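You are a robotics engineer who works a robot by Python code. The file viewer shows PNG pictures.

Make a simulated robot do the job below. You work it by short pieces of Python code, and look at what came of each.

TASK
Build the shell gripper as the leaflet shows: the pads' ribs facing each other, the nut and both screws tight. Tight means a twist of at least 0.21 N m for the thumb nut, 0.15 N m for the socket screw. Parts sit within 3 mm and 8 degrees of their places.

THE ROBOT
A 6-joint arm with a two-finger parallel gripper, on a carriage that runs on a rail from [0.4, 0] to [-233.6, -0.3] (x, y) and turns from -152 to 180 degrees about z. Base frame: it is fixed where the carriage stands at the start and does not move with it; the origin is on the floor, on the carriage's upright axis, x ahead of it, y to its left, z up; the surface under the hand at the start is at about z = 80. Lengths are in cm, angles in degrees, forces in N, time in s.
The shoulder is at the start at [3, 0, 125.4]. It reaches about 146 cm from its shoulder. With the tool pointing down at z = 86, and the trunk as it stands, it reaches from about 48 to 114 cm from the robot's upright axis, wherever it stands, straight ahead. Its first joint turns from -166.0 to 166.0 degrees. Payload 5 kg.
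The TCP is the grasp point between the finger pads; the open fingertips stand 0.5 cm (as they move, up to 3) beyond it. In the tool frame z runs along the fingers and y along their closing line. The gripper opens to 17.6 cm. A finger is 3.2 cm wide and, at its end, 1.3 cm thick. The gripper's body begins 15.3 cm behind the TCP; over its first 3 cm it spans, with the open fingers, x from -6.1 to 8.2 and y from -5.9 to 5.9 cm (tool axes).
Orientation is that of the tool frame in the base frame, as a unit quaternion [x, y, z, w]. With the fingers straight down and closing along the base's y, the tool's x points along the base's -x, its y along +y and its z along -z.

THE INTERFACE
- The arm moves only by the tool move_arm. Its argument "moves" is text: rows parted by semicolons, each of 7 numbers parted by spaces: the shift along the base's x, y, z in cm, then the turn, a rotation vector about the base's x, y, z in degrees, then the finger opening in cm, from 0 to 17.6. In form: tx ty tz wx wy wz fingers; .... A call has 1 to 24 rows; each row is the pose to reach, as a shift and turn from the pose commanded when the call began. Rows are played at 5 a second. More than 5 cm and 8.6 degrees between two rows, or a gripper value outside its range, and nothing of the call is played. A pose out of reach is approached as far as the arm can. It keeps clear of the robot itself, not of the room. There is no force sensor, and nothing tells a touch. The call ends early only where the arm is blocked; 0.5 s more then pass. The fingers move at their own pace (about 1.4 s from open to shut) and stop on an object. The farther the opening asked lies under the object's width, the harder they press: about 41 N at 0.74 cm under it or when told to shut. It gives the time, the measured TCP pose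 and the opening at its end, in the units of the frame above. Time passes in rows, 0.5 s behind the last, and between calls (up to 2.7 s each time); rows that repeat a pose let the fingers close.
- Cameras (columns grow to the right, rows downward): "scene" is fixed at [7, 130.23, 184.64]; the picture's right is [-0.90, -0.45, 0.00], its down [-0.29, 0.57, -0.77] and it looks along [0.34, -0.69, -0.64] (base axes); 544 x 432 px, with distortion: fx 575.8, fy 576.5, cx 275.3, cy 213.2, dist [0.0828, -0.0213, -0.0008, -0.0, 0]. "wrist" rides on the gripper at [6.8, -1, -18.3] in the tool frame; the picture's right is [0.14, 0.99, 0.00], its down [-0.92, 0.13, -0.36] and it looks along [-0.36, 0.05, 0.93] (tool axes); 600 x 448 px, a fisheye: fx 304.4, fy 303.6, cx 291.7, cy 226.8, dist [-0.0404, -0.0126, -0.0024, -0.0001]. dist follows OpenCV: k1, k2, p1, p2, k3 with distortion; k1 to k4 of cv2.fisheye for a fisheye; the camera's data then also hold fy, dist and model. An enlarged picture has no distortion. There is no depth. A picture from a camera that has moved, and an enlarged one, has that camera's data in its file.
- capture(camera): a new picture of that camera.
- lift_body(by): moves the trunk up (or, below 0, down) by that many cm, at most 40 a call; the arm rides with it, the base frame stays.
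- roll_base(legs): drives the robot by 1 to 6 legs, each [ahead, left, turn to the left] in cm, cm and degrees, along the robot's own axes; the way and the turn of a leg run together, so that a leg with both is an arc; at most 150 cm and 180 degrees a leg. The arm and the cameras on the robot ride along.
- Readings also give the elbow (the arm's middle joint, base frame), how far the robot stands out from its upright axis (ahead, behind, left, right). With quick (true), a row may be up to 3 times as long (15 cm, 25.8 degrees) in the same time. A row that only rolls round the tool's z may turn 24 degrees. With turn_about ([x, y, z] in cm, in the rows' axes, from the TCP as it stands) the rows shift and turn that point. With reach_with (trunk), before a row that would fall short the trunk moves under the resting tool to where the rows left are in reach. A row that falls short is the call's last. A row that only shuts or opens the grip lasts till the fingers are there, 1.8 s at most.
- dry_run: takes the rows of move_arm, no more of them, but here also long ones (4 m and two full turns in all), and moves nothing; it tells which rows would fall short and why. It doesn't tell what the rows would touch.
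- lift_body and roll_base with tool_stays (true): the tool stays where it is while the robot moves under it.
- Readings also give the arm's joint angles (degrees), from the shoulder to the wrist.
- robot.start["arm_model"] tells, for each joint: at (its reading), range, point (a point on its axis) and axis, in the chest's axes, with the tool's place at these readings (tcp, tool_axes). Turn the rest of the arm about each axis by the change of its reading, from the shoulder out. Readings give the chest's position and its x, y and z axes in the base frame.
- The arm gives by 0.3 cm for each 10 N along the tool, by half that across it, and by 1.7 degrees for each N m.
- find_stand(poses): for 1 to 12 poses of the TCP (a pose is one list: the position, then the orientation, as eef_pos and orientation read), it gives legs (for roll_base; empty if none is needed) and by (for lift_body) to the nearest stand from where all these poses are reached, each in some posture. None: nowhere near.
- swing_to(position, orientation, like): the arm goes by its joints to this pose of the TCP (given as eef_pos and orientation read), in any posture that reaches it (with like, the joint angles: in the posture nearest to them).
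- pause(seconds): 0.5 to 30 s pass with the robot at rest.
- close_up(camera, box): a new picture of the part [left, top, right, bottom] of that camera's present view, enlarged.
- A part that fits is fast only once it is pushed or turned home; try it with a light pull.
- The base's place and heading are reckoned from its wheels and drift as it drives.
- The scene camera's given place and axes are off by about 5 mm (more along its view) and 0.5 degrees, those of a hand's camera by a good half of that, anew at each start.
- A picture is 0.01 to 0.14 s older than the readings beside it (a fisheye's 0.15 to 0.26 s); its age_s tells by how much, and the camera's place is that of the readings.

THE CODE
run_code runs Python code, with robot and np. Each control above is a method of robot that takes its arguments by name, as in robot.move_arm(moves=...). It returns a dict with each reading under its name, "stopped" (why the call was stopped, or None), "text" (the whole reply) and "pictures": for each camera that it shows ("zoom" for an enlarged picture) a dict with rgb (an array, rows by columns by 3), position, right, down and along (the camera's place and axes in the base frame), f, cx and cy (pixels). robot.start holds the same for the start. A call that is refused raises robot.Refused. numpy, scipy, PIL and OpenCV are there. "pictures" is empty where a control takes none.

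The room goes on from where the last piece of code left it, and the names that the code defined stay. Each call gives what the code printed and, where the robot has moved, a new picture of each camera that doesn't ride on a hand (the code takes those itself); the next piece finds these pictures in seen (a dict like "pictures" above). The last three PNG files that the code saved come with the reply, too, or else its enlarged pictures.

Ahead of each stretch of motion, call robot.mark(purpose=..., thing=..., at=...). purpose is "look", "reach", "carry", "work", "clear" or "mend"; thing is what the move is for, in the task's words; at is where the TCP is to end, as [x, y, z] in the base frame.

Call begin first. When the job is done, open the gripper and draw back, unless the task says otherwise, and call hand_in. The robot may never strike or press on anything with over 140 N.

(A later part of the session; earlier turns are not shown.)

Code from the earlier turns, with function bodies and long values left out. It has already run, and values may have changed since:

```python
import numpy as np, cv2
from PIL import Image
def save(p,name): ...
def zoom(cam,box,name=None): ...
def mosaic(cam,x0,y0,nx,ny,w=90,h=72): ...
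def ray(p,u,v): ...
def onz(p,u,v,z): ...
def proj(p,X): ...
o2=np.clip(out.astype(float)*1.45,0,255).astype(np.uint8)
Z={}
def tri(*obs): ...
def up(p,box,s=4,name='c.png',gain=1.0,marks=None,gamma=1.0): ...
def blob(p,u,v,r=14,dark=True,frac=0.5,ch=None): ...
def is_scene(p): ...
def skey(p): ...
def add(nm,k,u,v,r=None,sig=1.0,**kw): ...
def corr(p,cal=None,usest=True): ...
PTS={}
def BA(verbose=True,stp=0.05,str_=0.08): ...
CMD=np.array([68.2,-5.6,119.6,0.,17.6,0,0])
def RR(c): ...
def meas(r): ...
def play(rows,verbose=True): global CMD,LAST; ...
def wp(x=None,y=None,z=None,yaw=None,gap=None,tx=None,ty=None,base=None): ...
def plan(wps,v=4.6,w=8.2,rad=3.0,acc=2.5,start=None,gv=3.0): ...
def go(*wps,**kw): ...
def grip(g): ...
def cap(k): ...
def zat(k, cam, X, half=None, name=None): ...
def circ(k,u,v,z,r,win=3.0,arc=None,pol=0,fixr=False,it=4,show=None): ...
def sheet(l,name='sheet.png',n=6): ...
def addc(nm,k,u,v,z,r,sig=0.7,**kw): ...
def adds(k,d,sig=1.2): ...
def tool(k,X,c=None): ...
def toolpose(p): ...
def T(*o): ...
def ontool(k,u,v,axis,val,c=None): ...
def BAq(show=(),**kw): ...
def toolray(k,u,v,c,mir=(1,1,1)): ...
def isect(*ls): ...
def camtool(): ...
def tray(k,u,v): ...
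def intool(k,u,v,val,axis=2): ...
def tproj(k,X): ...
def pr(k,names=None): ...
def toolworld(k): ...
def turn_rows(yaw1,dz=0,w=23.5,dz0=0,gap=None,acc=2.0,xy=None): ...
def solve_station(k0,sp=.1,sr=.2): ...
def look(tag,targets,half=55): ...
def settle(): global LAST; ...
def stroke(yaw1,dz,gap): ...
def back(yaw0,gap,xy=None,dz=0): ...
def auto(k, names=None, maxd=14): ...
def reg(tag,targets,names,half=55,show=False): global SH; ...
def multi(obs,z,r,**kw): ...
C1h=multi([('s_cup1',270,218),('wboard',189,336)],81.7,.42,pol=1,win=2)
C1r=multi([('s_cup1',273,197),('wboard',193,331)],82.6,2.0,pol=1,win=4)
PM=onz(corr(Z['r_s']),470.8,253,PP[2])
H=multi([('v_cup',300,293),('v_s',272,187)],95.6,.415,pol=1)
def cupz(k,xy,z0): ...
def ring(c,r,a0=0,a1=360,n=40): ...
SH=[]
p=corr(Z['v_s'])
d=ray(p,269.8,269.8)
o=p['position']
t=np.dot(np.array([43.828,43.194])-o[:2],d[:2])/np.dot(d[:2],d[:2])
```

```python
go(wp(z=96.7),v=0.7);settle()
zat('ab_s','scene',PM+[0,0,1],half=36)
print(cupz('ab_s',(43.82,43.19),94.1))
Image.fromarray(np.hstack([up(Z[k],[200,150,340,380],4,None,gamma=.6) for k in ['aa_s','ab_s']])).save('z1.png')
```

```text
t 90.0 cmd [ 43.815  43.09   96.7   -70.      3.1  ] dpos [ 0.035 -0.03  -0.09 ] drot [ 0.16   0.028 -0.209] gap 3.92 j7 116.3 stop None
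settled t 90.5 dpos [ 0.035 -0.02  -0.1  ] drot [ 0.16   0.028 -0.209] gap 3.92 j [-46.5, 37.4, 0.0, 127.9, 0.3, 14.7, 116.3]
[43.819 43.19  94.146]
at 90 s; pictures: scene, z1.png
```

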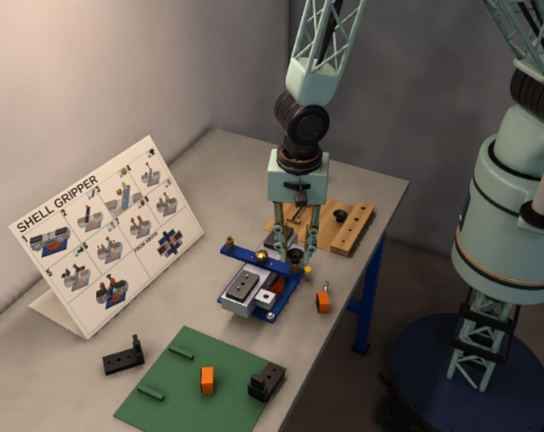

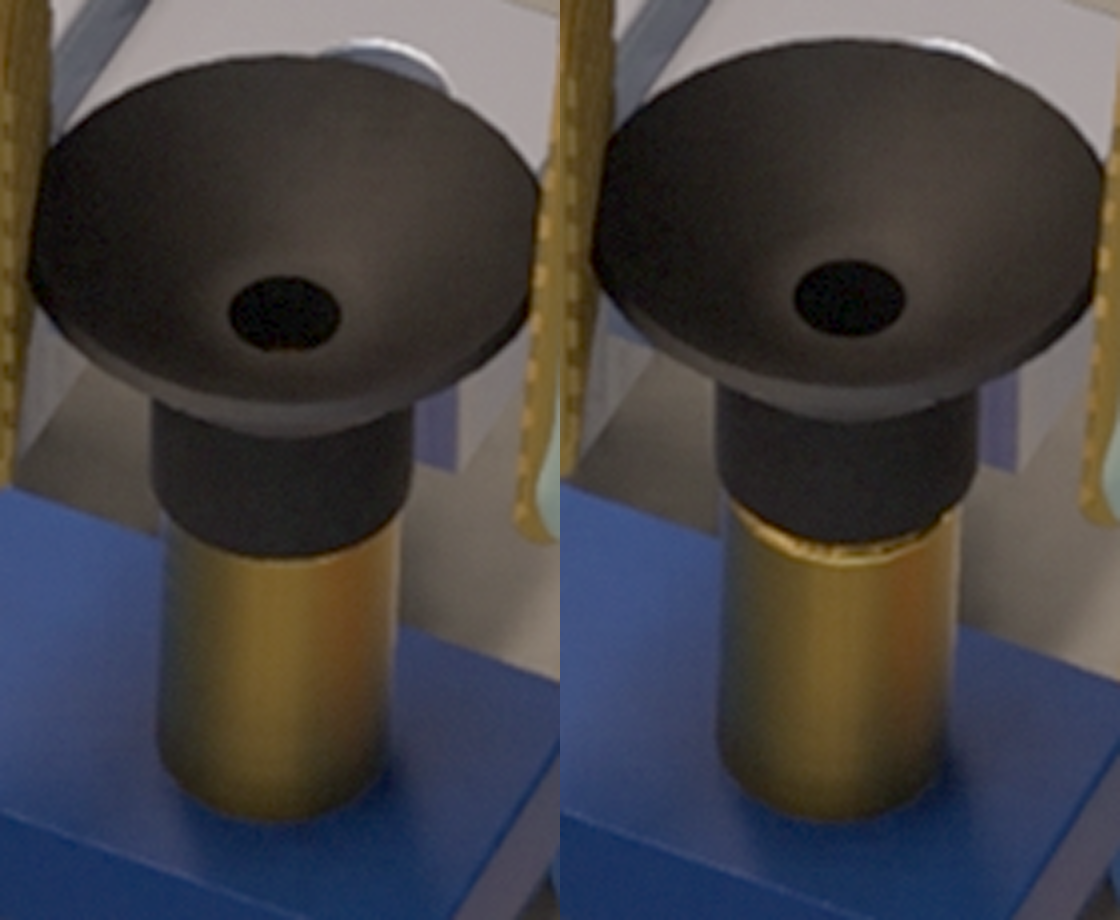

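```python
go(wp(z=96.35),v=0.5)
robot.mark(purpose='clear',thing='first suction cup',at=[43.8,43.1,101])
grip(5.2)
def dry(wps,**kw):
    rows=plan(wps,**kw);out=[]
    idx=np.unique(np.linspace(0,len(rows)-1,min(24,len(rows))).astype(int))
    t=[' '.join('%.3f'%a for a in [*(q[:3]-CMD[:3]),0,0,q[3]-CMD[3],q[4]]) for q in [rows[i] for i in idx]]
    print(len(rows),robot.dry_run(moves='; '.join(t))['text'])
W=[wp(z=100.5),wp(44.68,10.74,95,0),wp(44.68,10.74,84.4,0)]
dry(W,rad=[2,4])
```

```text
t 91.2 cmd [ 43.815  43.09   96.35  -70.      3.1  ] dpos [-0.085  0.     0.08 ] drot [ 0.188 -0.131 -0.209] gap 3.92 j7 116.4 stop None
t 91.9 cmd [ 43.815  43.09   96.35  -70.      5.2  ] dpos [-0.065  0.08  -0.06 ] drot [ 0.188 -0.131 -0.209] gap 5.22 j7 116.4 stop None
14 would fall short: row 11, 12, 13 (row 11: joint 3 at its end (1 is at the shoulder); short by 3.2 cm and 4.0 degrees; the last pose is in reach with the trunk moved by 5.0 cm; with reach_with the robot looks for a place from which the rows are in reach)
at 92 s; pictures: scene
```

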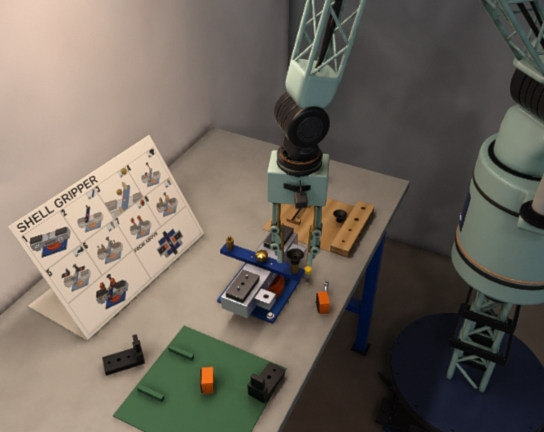

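```python
r=robot.lift_body(by=8);CMD[2]+=8;LAST=r;print(r['text']);print(meas(r))
W=[wp(46.5,16,93,-8),wp(44.68,10.74,89,0),wp(44.68,10.74,84.4,0)]
dry(W,rad=[4,2])
zat('ac_s','scene',PM+[0,0,1],half=36,name='z1.png');print(cupz('ac_s',(43.82,43.19),94.0))
```

```text
time: 93.4
eef_pos: [43.86, 43.08, 104.23]
orientation: [0.575, 0.818, 0.002, 0.0]
finger_gap: 5.22
joint angles: [-46.5, 37.7, 0.0, 127.9, 0.2, 14.3, 116.4]
elbow: [33.05, 31.18, 182.09]
trunk travel left (down, up): [-30.1, 4.9]
robot x, y, heading: [0.24, -0.18, 0.0]
stands out: [50.8, 256.6, 51.4, 24.7]
chest position: [-0.1, 0.01, 133.35]
chest axes: [[1.0, 0.0, 0.0], [0.0, 1.0, -0.0001], [0.0, 0.0001, 1.0]]
(array([ 0.045, -0.01 , -0.12 ]), array([ 0.188, -0.131, -0.209]))
13 every row is in reach
[43.796 43.18  94.009]
at 93 s; pictures: scene, z1.png
```

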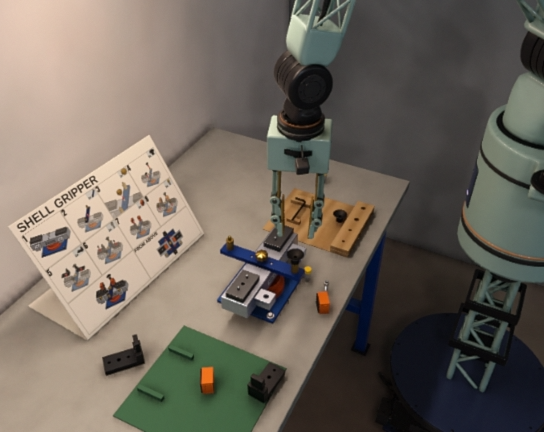

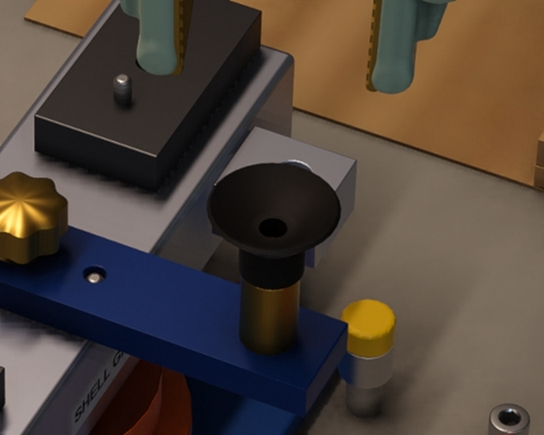

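```python
robot.mark(purpose='reach',thing='second suction cup',at=[44.68,10.74,84.4])
go(*W,rad=[4,2]);settle()
save(cap('ad'),'z1.png')
zat('ad_cup','wrist',C1r,half=55,name='z2.png');zat('ad_s','scene',C1r+[0,0,1],name='z3.png')
SH=[];cc,x=circ('ad_cup',*proj(corr(Z['ad_cup']),C1h)[0],C1h[2],.415,pol=1,win=10,fixr=True);print(cc,x,intool('ad_cup',*cc,2.6))
```

```text
t 96.5 cmd [44.68 10.74 84.4   0.    5.2 ] dpos [-0.03 -0.04 -0.08] drot [ 0.115  0.    -0.115] gap 5.22 j7 14.7 stop None
settled t 97.0 dpos [-0.05 -0.03 -0.09] drot [ 0.    -0.115 -0.229] gap 5.22 j [-14.4, 59.6, 0.0, 144.8, 0.0, -24.5, 14.6]
[301.668 279.931] [44.56  10.702  0.419] [-0.059  0.03   2.6  ]
at 97 s; pictures: scene, z1.png, z2.png, z3.png
```

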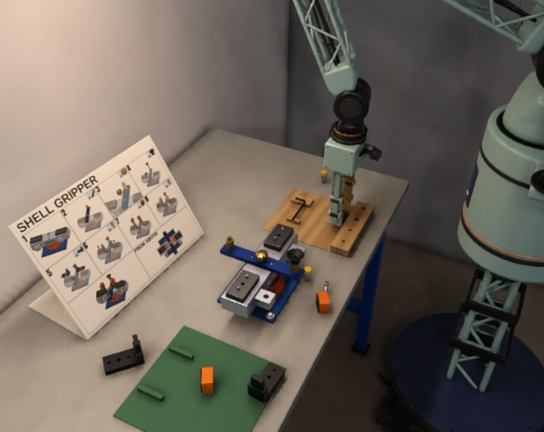

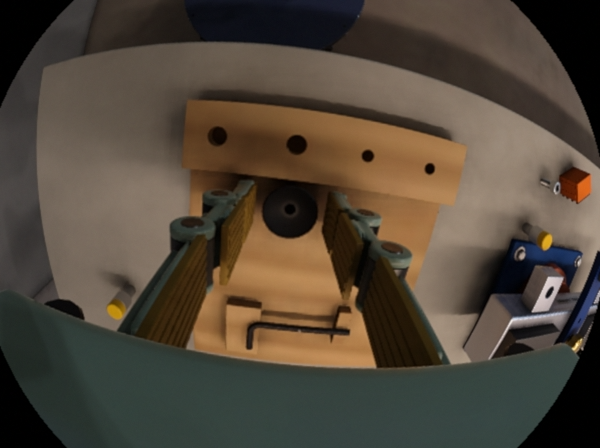

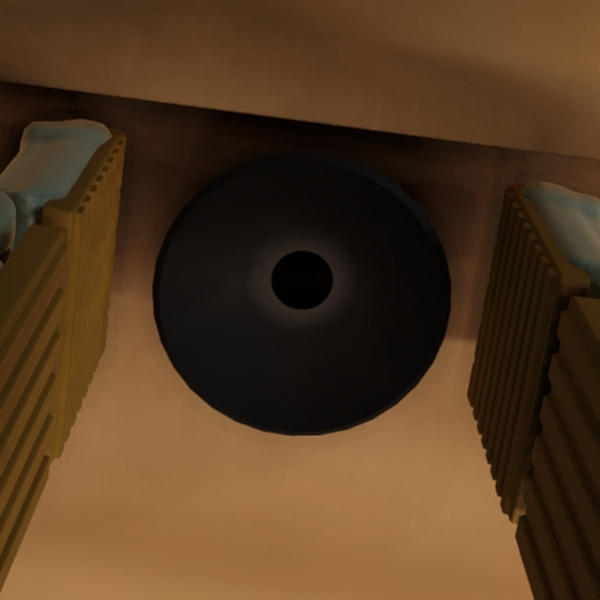

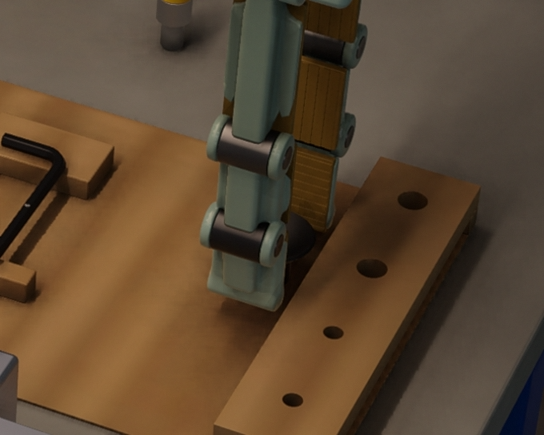

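```python
zat('ad_plug','wrist',[55.7,-4.15,83],half=50);zat('ad_h','wrist',[39.8,8,82.2],half=60);zat('ad_key','wrist',[56,13,81.8],half=60)
PP=np.array([60.85,43.165,93.38])
W=[wp(z=89.5,gap=3.1),wp(55,22,98,-25,3.1),wp(60.85,43.13,101,-58,3.1),wp(60.85,43.13,98.2,-58,3.1)]
dry(W,rad=[2,6,2])
grip(3.1)
robot.mark(purpose='carry',thing='second suction cup onto the far post',at=[60.85,43.15,96.4])
go(*W,rad=[2,6,2]);settle()
zat('ae_cup','wrist',CMD[:3]-[0,0,2.3],half=55,name='z2.png');zat('ae_s','scene',PP+[0,0,1],half=36,name='z3.png')
o,Rw=reg('ae',[[50.5,52,89],[50.5,34,89]],[['holeB','portB','pBo','pBi'],['portA','holeA','pAo','pAi']])
save(Z['ae'],'z1.png')
def cup3(kw,ks,z0):
    SH.clear();a=tproj(kw,[0,0,2.56])[0];a,x=circ(kw,*a,z0,.415,pol=1,win=10,fixr=True,it=2)
    b=proj(corr(Z[ks]),[x[0],x[1],z0])[0];b,x=circ(ks,*b,z0,.415,pol=1,win=8,fixr=True,it=2)
    return multi([(kw,*a),(ks,*b)],z0,.415,pol=1)
H=cup3('ae_cup','ae_s',o[2]-2.56)
```

```text
13 every row is in reach
t 98.0 cmd [44.68 10.74 84.4   0.    3.1 ] dpos [-0.05 -0.03 -0.1 ] drot [ 0.    -0.115 -0.229] gap 3.81 j7 14.6 stop None
t 101.1 cmd [ 60.85  43.13  98.2  -58.     3.1 ] dpos [-0.11  0.06  0.  ] drot [0.211 0.145 0.102] gap 3.81 j7 93.7 stop None
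settled t 101.6 dpos [-0.1   0.04  0.  ] drot [0.111 0.201 0.203] gap 3.81 j [-36.6, 47.7, 0.0, 111.2, 0.7, 21.1, 93.8]
ae_0 994 {'holeB': (389.4, 356.3), 'portB': (195.4, 231.5), 'cB1': (355.0, 565.6), 'cB2': (211.5, 437.5), 'pBi': (332.2, 424.7), 'pBo': (446.9, 261.8), 'qB1': (103.2, 241.1), 'qB2': (178.2, 114.3)}
ae_1 1180 {'holeA': (398.8, 381.9), 'portA': (251.9, 193.3), 'cA1': (390.5, 550.3), 'cA2': (235.1, 446.2), 'cA3': (405.2, 190.2), 'cA4': (568.4, 312.7), 'pAi': (428.3, 329.1), 'pAo': (338.8, 455.5), 'qA1': (161.8, 201.9), 'qA2': (223.8, 97.8), 'nut0': (283.6, 374.4), 'cup2h': (66.0, 146.2)}
station [-0.032 -0.001  0.142 -0.009  0.07  -0.031] {'holeB': 0.4, 'portB': 0.2, 'pBi': 0.1, 'pBo': 0.7, 'holeA': 0.1, 'portA': 0.3, 'pAo': 0.2, 'pAi': 1.4}
tool [60.84 43.22 98.13] minus cmd [-0.01  0.09 -0.07] [0.104 0.235 0.166]
[60.892 43.174 95.491] [0.001, 0.001] [np.float64(0.423), np.float64(0.411)]
at 102 s; pictures: scene, z2.png, z3.png, z1.png
```

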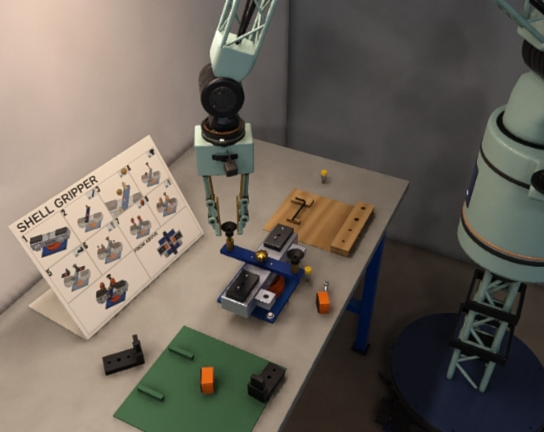

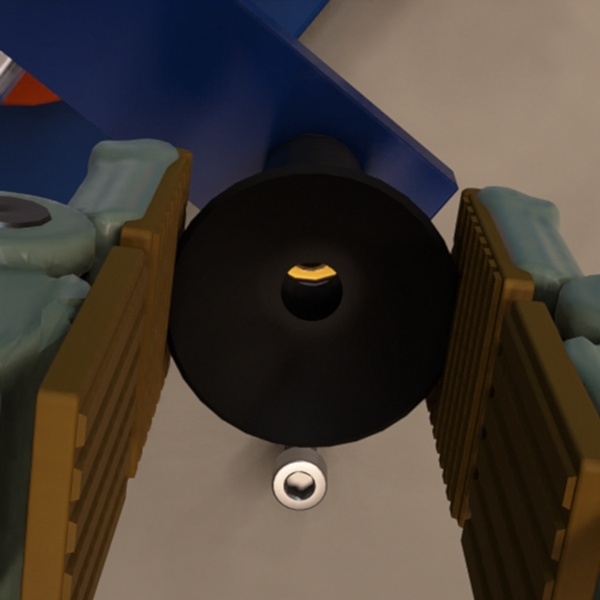

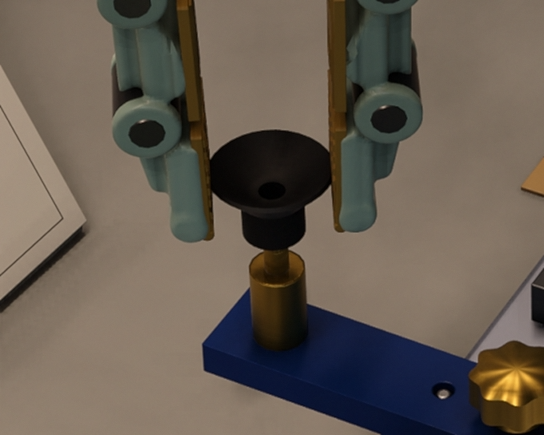

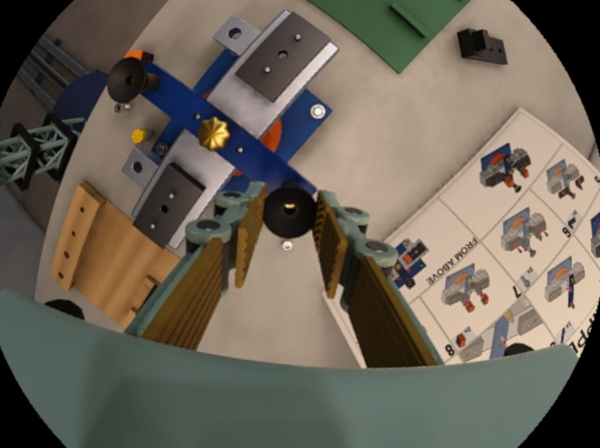

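```python
zat('ae_jA','wrist',[67,76,82],half=50);zat('ae_sc1','wrist',[66.3,36.1,82.5],half=50)
robot.mark(purpose='work',thing='second suction cup: press it onto the post',at=[60.81,43.12,96.7])
go(wp(60.81,43.125,97.8),wp(60.81,43.125,96.25),v=0.7,rad=.3);settle()
zat('af_s','scene',PP+[0,0,1],half=36,name='z1.png');print(cupz('af_s',(60.85,43.165),94.0))
zat('s_jA','scene',[68,76,82],half=36);zat('s_jB','scene',[38.7,67,82.5],half=36)
Image.fromarray(np.hstack([up(Z[k],[0,0,544,435],1,None,gamma=.55) for k in ['s_jA','s_jB']])).save('z2.png')
Image.fromarray(np.hstack([up(Z[k],[0,0,600,600],1,None,gamma=.55) for k in ['ae_jA','i_jB']])).save('z3.png')
```

```text
t 102.8 cmd [ 60.81   43.125  96.25  -58.      3.1  ] dpos [-0.09  -0.035  0.44 ] drot [ 0.045 -0.156  0.102] gap 3.81 j7 94.6 stop None
settled t 103.3 dpos [-0.08  -0.045  0.44 ] drot [0.111 0.2   0.102] gap 3.81 j [-36.7, 49.0, 0.0, 111.2, 0.6, 19.8, 93.9]
[60.869 43.177 94.01 ]
at 103 s; pictures: scene, z1.png, z2.png, z3.png
```

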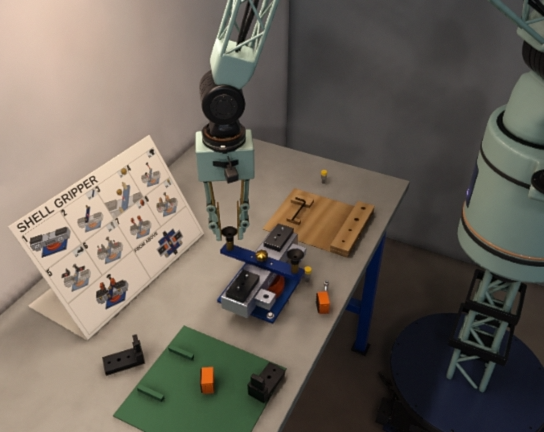

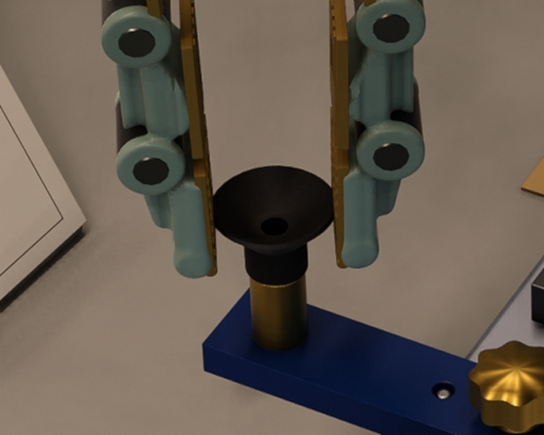

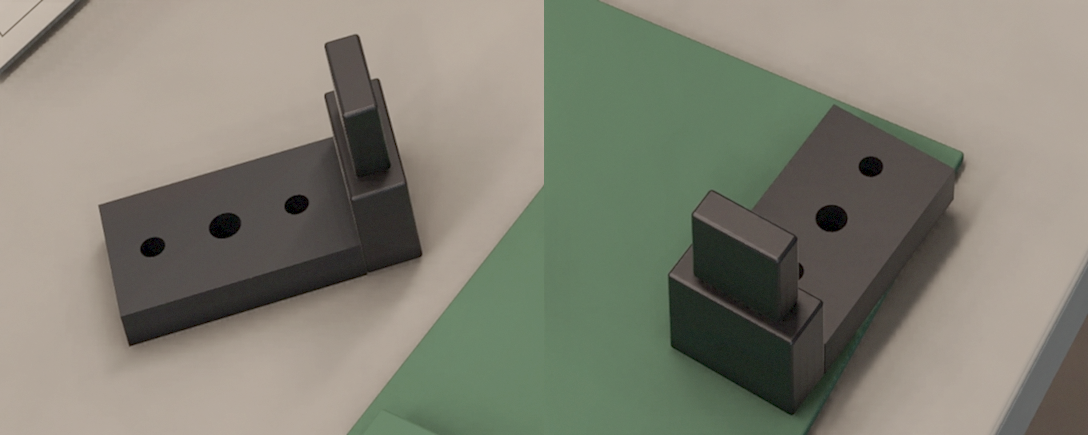

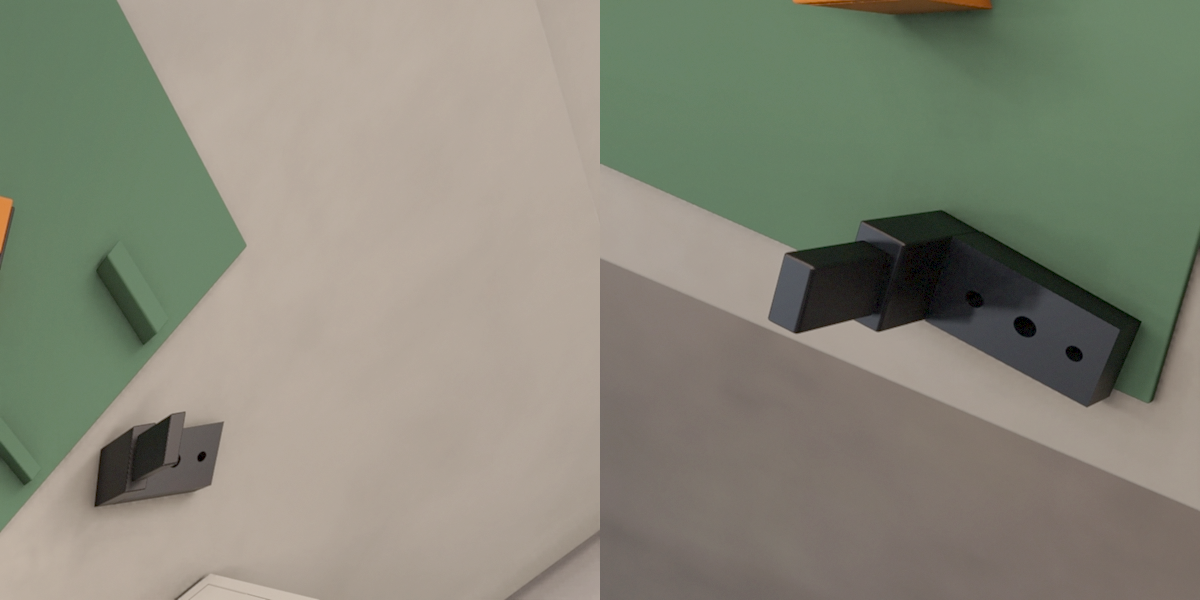

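```python
SH=[]
JAo=multi([('s_jA',153,246),('a_jA',203,448),('ae_jA',202,457)],81.3,.36,pol=1,win=2.5)
JAm=multi([('s_jA',225,225),('a_jA',231,406)],81.3,.47,pol=1)
JAi=onz(corr(Z['s_jA']),*circ('s_jA',297,204,JAm[2],.36,pol=1)[0],JAm[2]);print(JAi)
JBo=multi([('s_jB',327,166),('a_jB',249,195),('i_jB',474,353)],81.55,.36,pol=1,win=2.5)
JBm=multi([('s_jB',287,218),('a_jB',246,241),('i_jB',425,326)],81.55,.47,pol=1)
JBi=multi([('a_jB',243,285),('i_jB',375,298)],81.55,.36,pol=1,win=2.5)
for a,b in [(JAo,JAi),(JBo,JBi),(JBo,JBm)]: print('dir to upright',np.degrees(np.arctan2(*(b-a)[1::-1])),np.linalg.norm(b-a))
ux=(JAi-JAo);ux[2]=0;ux/=np.linalg.norm(ux);uy=np.cross([0,0,1],ux)
def jl(X): d=X-JAm;return np.array([d@ux,d@uy,d[2]])
for uv in [(99,205),(122,316),(362,248)]: print('base',jl(onz(corr(Z['s_jA']),*uv,JAm[2])))
for a,b in [((325,42),(276,410)),((358,35),(261,428)),((374,107),(342,461)),((345,114),(357,440)),((404,183),(349,393))]:
    print(jl(T(('s_jA',*a),('a_jA',*b))[0]),T(('s_jA',*a),('a_jA',*b))[1])
for a,b in [((167,190),(207,262)),((149,212),(185,253)),((236,262),(169,319)),((254,239),(197,333)),((279,301),(330,300)),((248,341),(250,316))]:
    X,e=T(('s_jB',*a),('i_jB',*b));print(X-JBm,e)
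sheet(SH)
```

```text
[70.811 77.789 81.158] [0.008, 0.04, 0.046] [np.float64(0.331), np.float64(0.319), np.float64(0.298)]
[69.486 76.298 81.163] [0.017, 0.017] [np.float64(0.432), np.float64(0.419)]
[68.117 74.814 81.163]
[38.534 64.242 81.565] [0.034, 0.022, 0.03] [np.float64(0.333), np.float64(0.323), np.float64(0.328)]
[38.749 66.237 81.568] [0.035, 0.023, 0.03] [np.float64(0.434), np.float64(0.422), np.float64(0.428)]
[38.849 68.416 81.343] [0.018, 0.018] [np.float64(0.331), np.float64(0.337)]
dir to upright -132.1617179523183 4.012909001183964
dir to upright 85.6798009840455 4.191526061592955
dir to upright 83.83255023521066 2.006359743961749
base [-3.163  1.952  0.   ]
base [-3.14  -2.032  0.   ]
base [ 3.457 -2.171  0.   ]
[4.068 1.253 4.54 ] [0.35, 0.35]
[4.438 1.38  4.97 ] [0.341, 0.341]
[ 4.366 -1.292  4.99 ] [0.328, 0.328]
[ 4.11  -1.415  4.542] [0.345, 0.345]
[ 4.589 -1.891  2.313] [0.448, 0.448]
[1.776 3.713 4.841] [0.124, 0.124]
[1.814 4.458 4.817] [0.036, 0.036]
[-0.889  4.762  4.751] [0.055, 0.055]
[-0.987  3.9    4.713] [0.042, 0.042]
[-0.777  2.997  0.449] [0.481, 0.481]
[-1.458  4.877  1.78 ] [0.101, 0.101]
at 103 s; pictures: sheet.png
```

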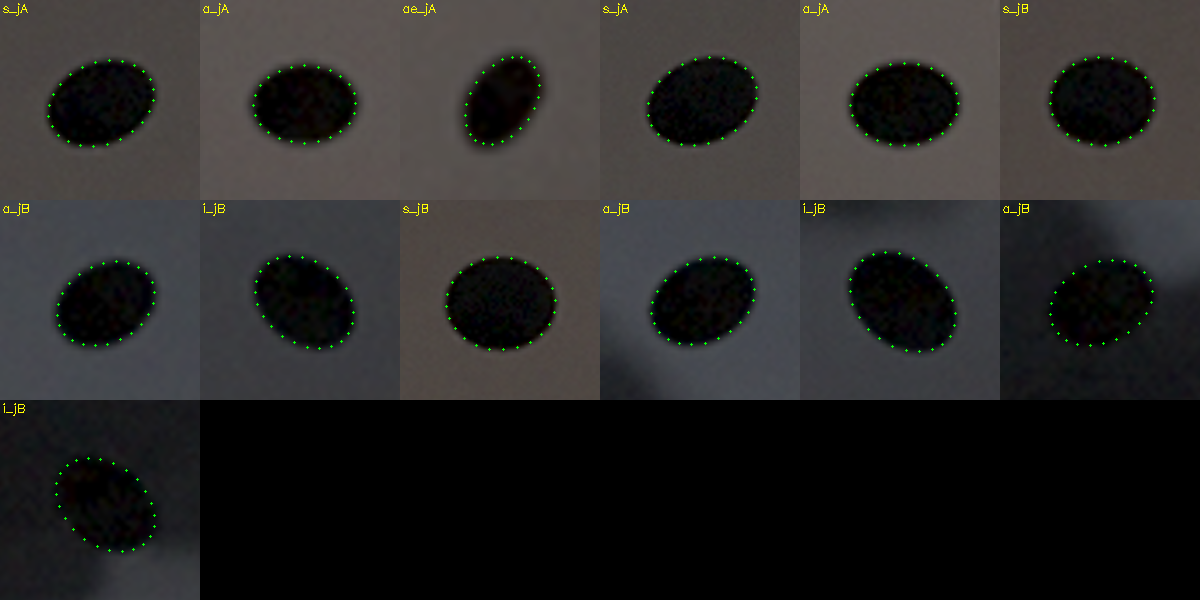

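```python
robot.mark(purpose='clear',thing='second suction cup',at=[60.8,43.1,100])
play([wp(z=96.6,gap=3.1),wp(z=96.6,gap=5.4)])
G=JAm+ux*1.0
robot.mark(purpose='reach',thing='first jaw',at=[G[0],G[1],83.1])
go(wp(z=101.5,gap=5.4),wp(G[0],G[1],93,47.8,5.4),wp(G[0],G[1],83.1,47.8,5.4),rad=[2.5,4]);settle()
save(cap('ag'),'z1.png')
zat('ag_j','wrist',JAm,half=60,name='z2.png');zat('ag_s','scene',JAm+[0,0,1],name='z3.png')
print(proj(corr(Z['ag_j']),[JAo,JAm,JAi]))
```

```text
t 104.1 cmd [ 60.81   43.125  96.6   -58.      5.4  ] dpos [ 0.04  -0.005 -0.13 ] drot [0.111 0.2   0.102] gap 5.35 j7 93.8 stop None
t 108.0 cmd [68.815 75.557 83.1   47.8    5.4  ] dpos [ 0.085 -0.147  0.   ] drot [-0.244  0.268  0.102] gap 5.35 j7 1.1 stop None
settled t 108.5 dpos [ 0.105 -0.137  0.03 ] drot [-0.046  0.105 -0.003] gap 5.35 j [-48.9, 74.4, 0.0, 60.6, 0.0, 45.1, 1.1]
[[284.204 419.321]
 [300.344 298.488]
 [320.367 168.073]]
at 109 s; pictures: scene, z1.png, z2.png, z3.png
```

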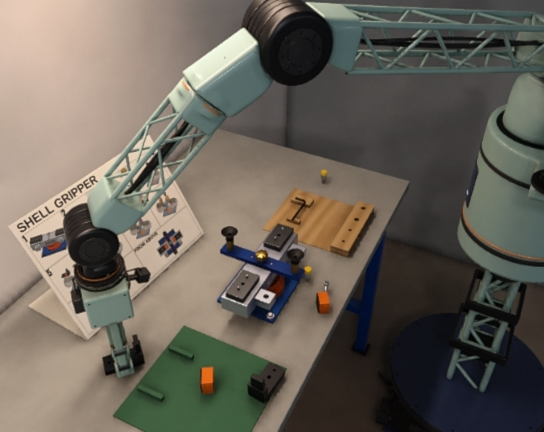

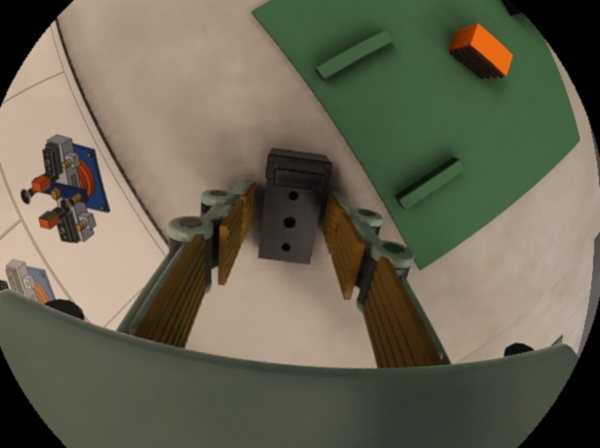

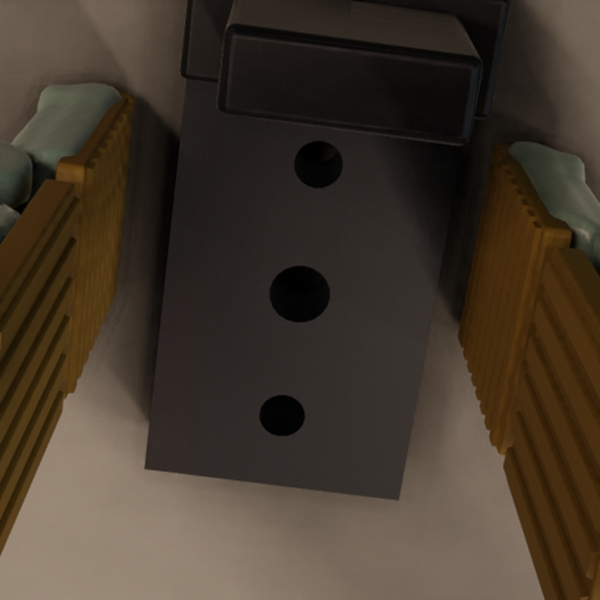

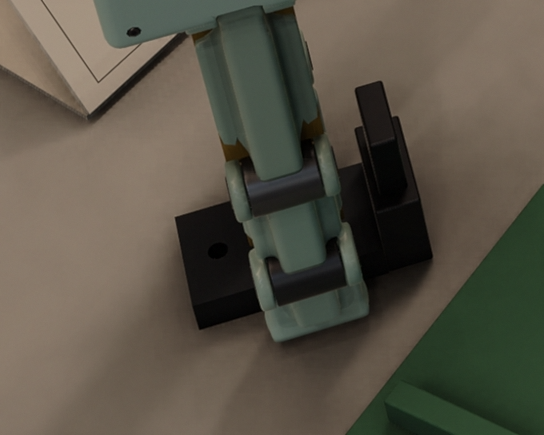

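```python
zat('ag_j2','wrist',JAm+ux*3+[0,0,3],half=55);zat('ag_pad','wrist',[47.5,71,83],half=50)
grip(3.1)
robot.mark(purpose='carry',thing='first jaw onto its slide',at=[52.35,51.3,93.1])
go(wp(z=97),wp(52.33,51.3,97.5,90),wp(52.33,51.3,94.5,90),rad=[5,2]);settle()
zat('ah_j','wrist',CMD[:3]+[0,1,-2],half=60,name='z2.png');zat('ah_s','scene',[52.35,52,92],name='z3.png')
look('ah',[[47,51.6,87.8],[50.5,34,89],[52.35,43,89.3]]);
save(Z['ah'],'z1.png')
```

```text
t 109.3 cmd [68.815 75.557 83.1   47.8    3.1  ] dpos [-0.135  0.063  0.17 ] drot [-0.151  0.058 -0.003] gap 4.01 j7 1.2 stop None
t 112.4 cmd [52.33 51.3  94.5  90.    3.1 ] dpos [ 0.07  0.05 -0.07] drot [ 0.081 -0.081  0.162] gap 4.01 j7 -44.0 stop None
settled t 112.9 dpos [ 0.07  0.07 -0.04] drot [ 0.081 -0.081  0.   ] gap 4.01 j [-46.1, 50.4, 0.0, 112.3, 0.0, 17.2, -44.0]
ah_0 1525 {'portB': (285.4, 312.5), 'cB2': (140.3, 120.0), 'qB1': (396.5, 236.7), 'qB2': (355.4, 408.6)}
ah_1 941 {'holeA': (198.1, 22.0), 'portA': (433.5, 168.3), 'cA3': (268.7, 292.6), 'cA4': (58.0, 257.2), 'pAi': (183.7, 131.4), 'pinM': (232.9, 573.4), 'pinP': (8.2, 539.6), 'qA1': (526.9, 87.9), 'qA2': (483.2, 267.6), 'stud': (124.8, 551.4)}
ah_2 1252 {'pinM': (439.3, 369.7), 'pinP': (140.4, 324.8), 'stud': (295.4, 340.4)}
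at 113 s; pictures: scene, z3.png, look.png, z1.png
```

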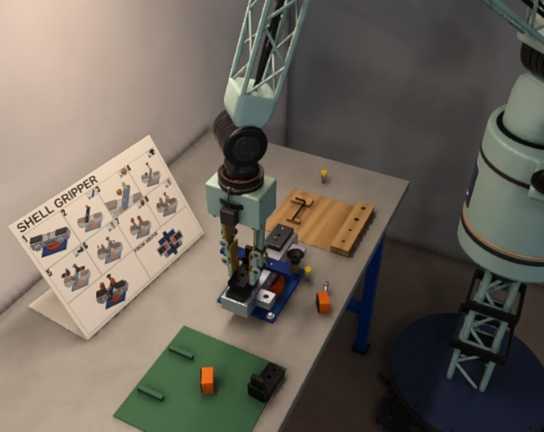

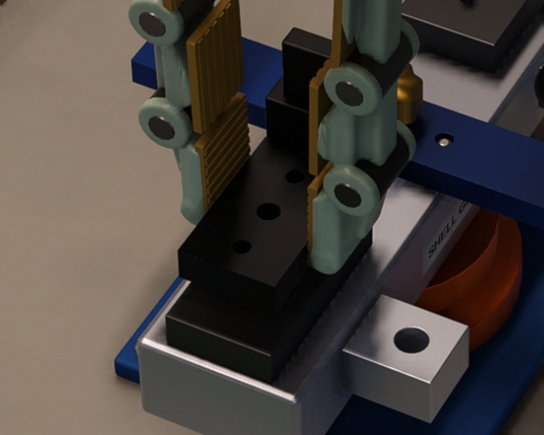

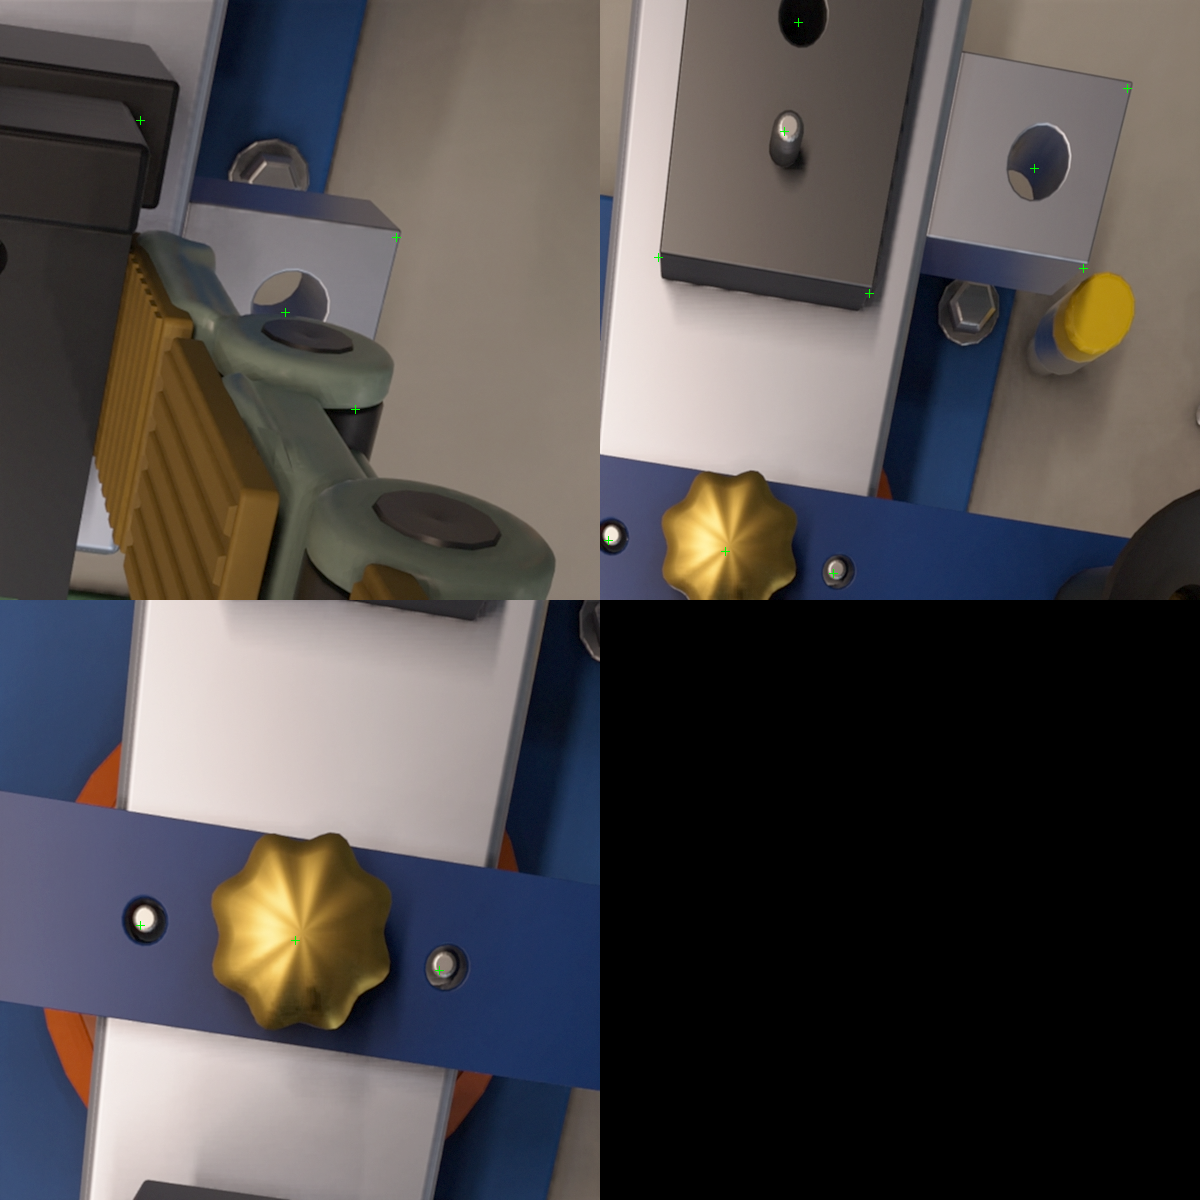

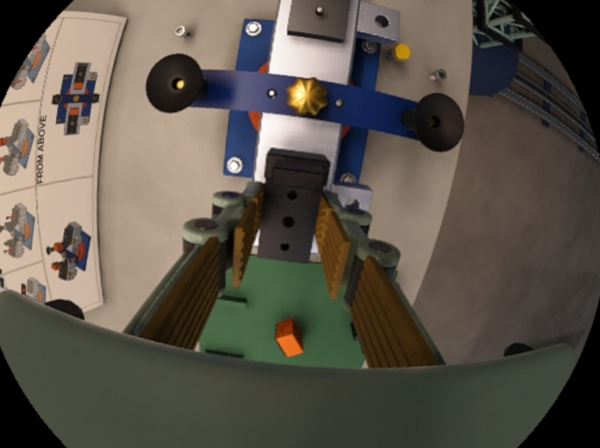

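```python
SH=[];auto('ah_1',['portA','pAi']);auto('ah_2',['pinP','pinM'])
adds('ah_0',dict(qB1=(400,231)),1.2);adds('ah_1',dict(cA4=(61,253),cA3=(273,287),qA1=(532,82),qA2=(488,262)),1.5)
o,Rw=solve_station('ah')
def hole3(kw,ks,Xt,r):
    o,Rw=toolworld(kw);X=o+Rw@Xt
    a,x=circ(kw,*proj(corr(Z[kw]),X)[0],X[2],r,pol=1,win=12,fixr=True,it=2)
    if ks is None:
        a,x=circ(kw,*a,X[2],r,pol=1,show=SH);print(x);return np.array([x[0],x[1],X[2]])
    b,x=circ(ks,*proj(corr(Z[ks]),[x[0],x[1],X[2]])[0],X[2],r,pol=1,win=6,fixr=True,it=2)
    return multi([(kw,*a),(ks,*b)],X[2],r,pol=1)
Hs=[hole3('ah_j','ah_s',np.array([xx,0,1.9]),r) for xx,r in [(-2.92,.33),(-.92,.43),(1.08,.33)]]
print('targets',PTS['pBo'],PTS['holeB'],PTS['pBi']);sheet(SH)
```

```text
station [ 0.037  0.031  0.031  0.157 -0.047  0.027] {'portA': 0.5, 'pAi': 2.5, 'pinP': 1.4, 'pinM': 1.1, 'qB1': 0.5, 'cA4': 0.9, 'cA3': 1.0, 'qA1': 0.7, 'qA2': 1.2}
tool [52.426 51.38  94.475] minus cmd [ 0.096  0.08  -0.025] [ 0.341 -0.125  0.119]
[52.417 54.22  92.495] [0.016, 0.016] [np.float64(0.339), np.float64(0.33)]
[52.419 52.214 92.488] [0.016, 0.016] [np.float64(0.444), np.float64(0.428)]
[52.421 50.207 92.478] [0.016, 0.016] [np.float64(0.343), np.float64(0.329)]
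targets [52.343 54.364 90.742] [52.354 52.342 89.864] [52.347 50.349 90.741]
at 113 s; pictures: sheet.png
```

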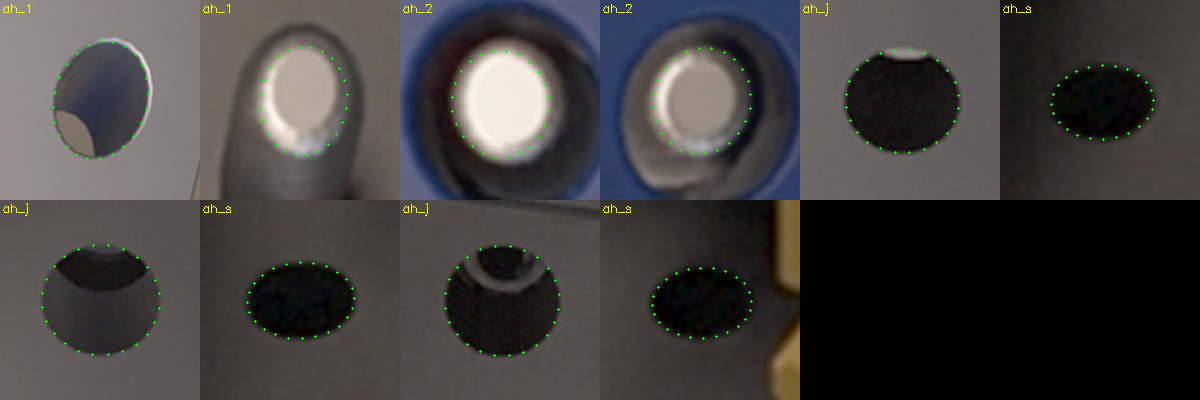

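```python
go(wp(52.265,51.425,94.2),wp(52.265,51.425,92.9),v=0.5,rad=.2);settle()
zat('ai_j','wrist',CMD[:3]+[0,1,-2],half=60,name='z2.png');zat('ai_s','scene',[52.35,52,92],name='z3.png')
SH=[];Hs=[hole3('ai_j','ai_s',np.array([xx,0,1.97]),r) for xx,r in [(-.86,.43)]]
```

```text
t 114.1 cmd [52.265 51.425 92.9   90.     3.1  ] dpos [0.015 0.125 0.36 ] drot [-0.    -0.162  0.   ] gap 4.01 j7 -43.8 stop None
settled t 114.6 dpos [0.015 0.125 0.36 ] drot [-0.    -0.162  0.   ] gap 4.01 j [-46.2, 51.4, 0.0, 112.0, -0.1, 16.5, -43.8]
[52.352 52.352 91.317] [0.043, 0.043] [np.float64(0.447), np.float64(0.429)]
at 115 s; pictures: scene, z2.png, z3.png
```

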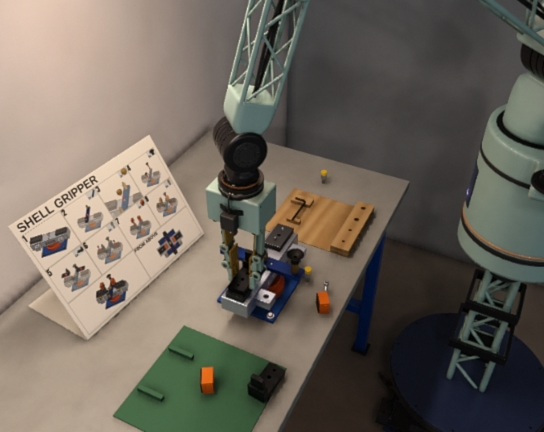

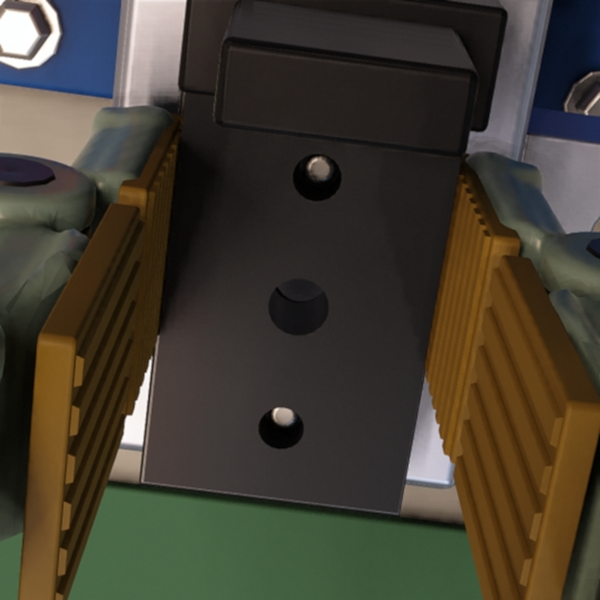

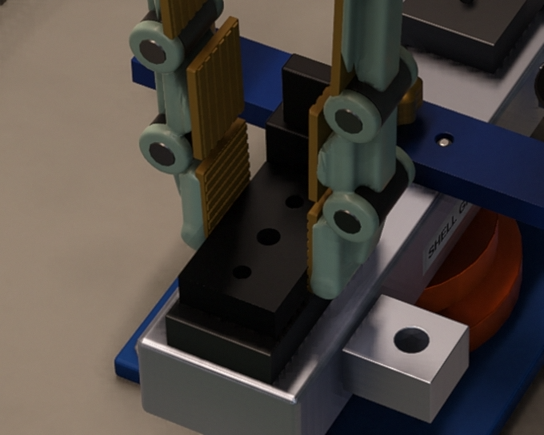

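```python
def atxy(k,u,v,xy):
    p=corr(Z[k]);d=ray(p,u,v);o=p['position'];t=np.dot(np.array(xy[:2])-o[:2],d[:2])/np.dot(d[:2],d[:2]);return o+t*d
c=onz(corr(Z['s_jA']),122,316.5,81.16);print(c,atxy('s_jA',129.5,345.5,c))
cc,x=circ('ai_s',268,237,91.27,.43,pol=1);print(atxy('ai_s',*cc,PTS['holeB']))
zat('ai_s2','scene',[52.35,55,90.5],half=25);up(Z['ai_s2'],[100,60,450,380],3,'z1.png',gamma=.5)
up(Z['s_jA'],[90,280,200,360],6,'z2.png',gamma=.5,marks=[(122,316.5),(129.5,345.5)]);
```

```text
[70.078 80.001 81.16 ] [70.095 80.022 79.835]
[52.393 52.365 91.318]
at 115 s; pictures: z1.png, z2.png
```

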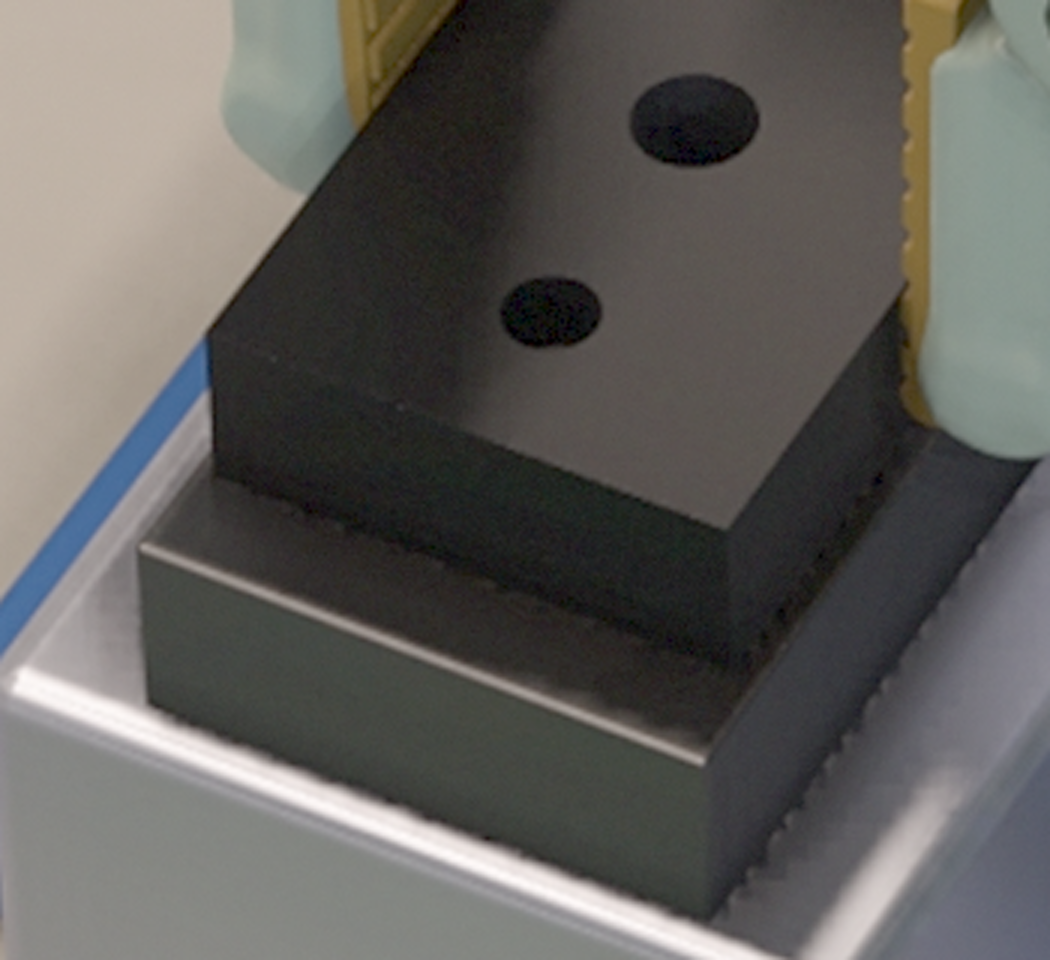

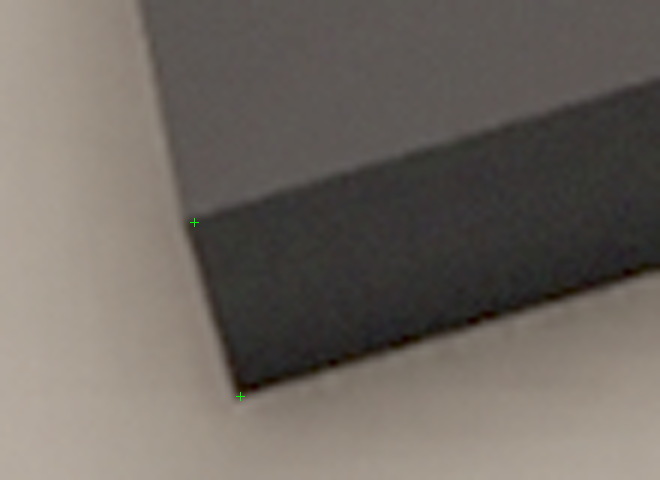

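```python
zat('s_pad1','scene',[47.5,71,82.5],half=25);zat('s_pad2','scene',[36.5,42.5,82],half=25)
Image.fromarray(np.hstack([up(Z[k],[0,0,544,435],1,None,gamma=.7) for k in ['s_pad1','s_pad2']])).save('z1.png')
zat('ai_pad','wrist',[47.5,71,83],half=50)
sheet([up(Z[k],[0,0,600,600],1,None,gamma=.7) for k in ['ag_pad','i_pad','ai_pad','u_pad']],'z2.png',n=2)
```

```text
at 115 s; pictures: z1.png, z2.png
```

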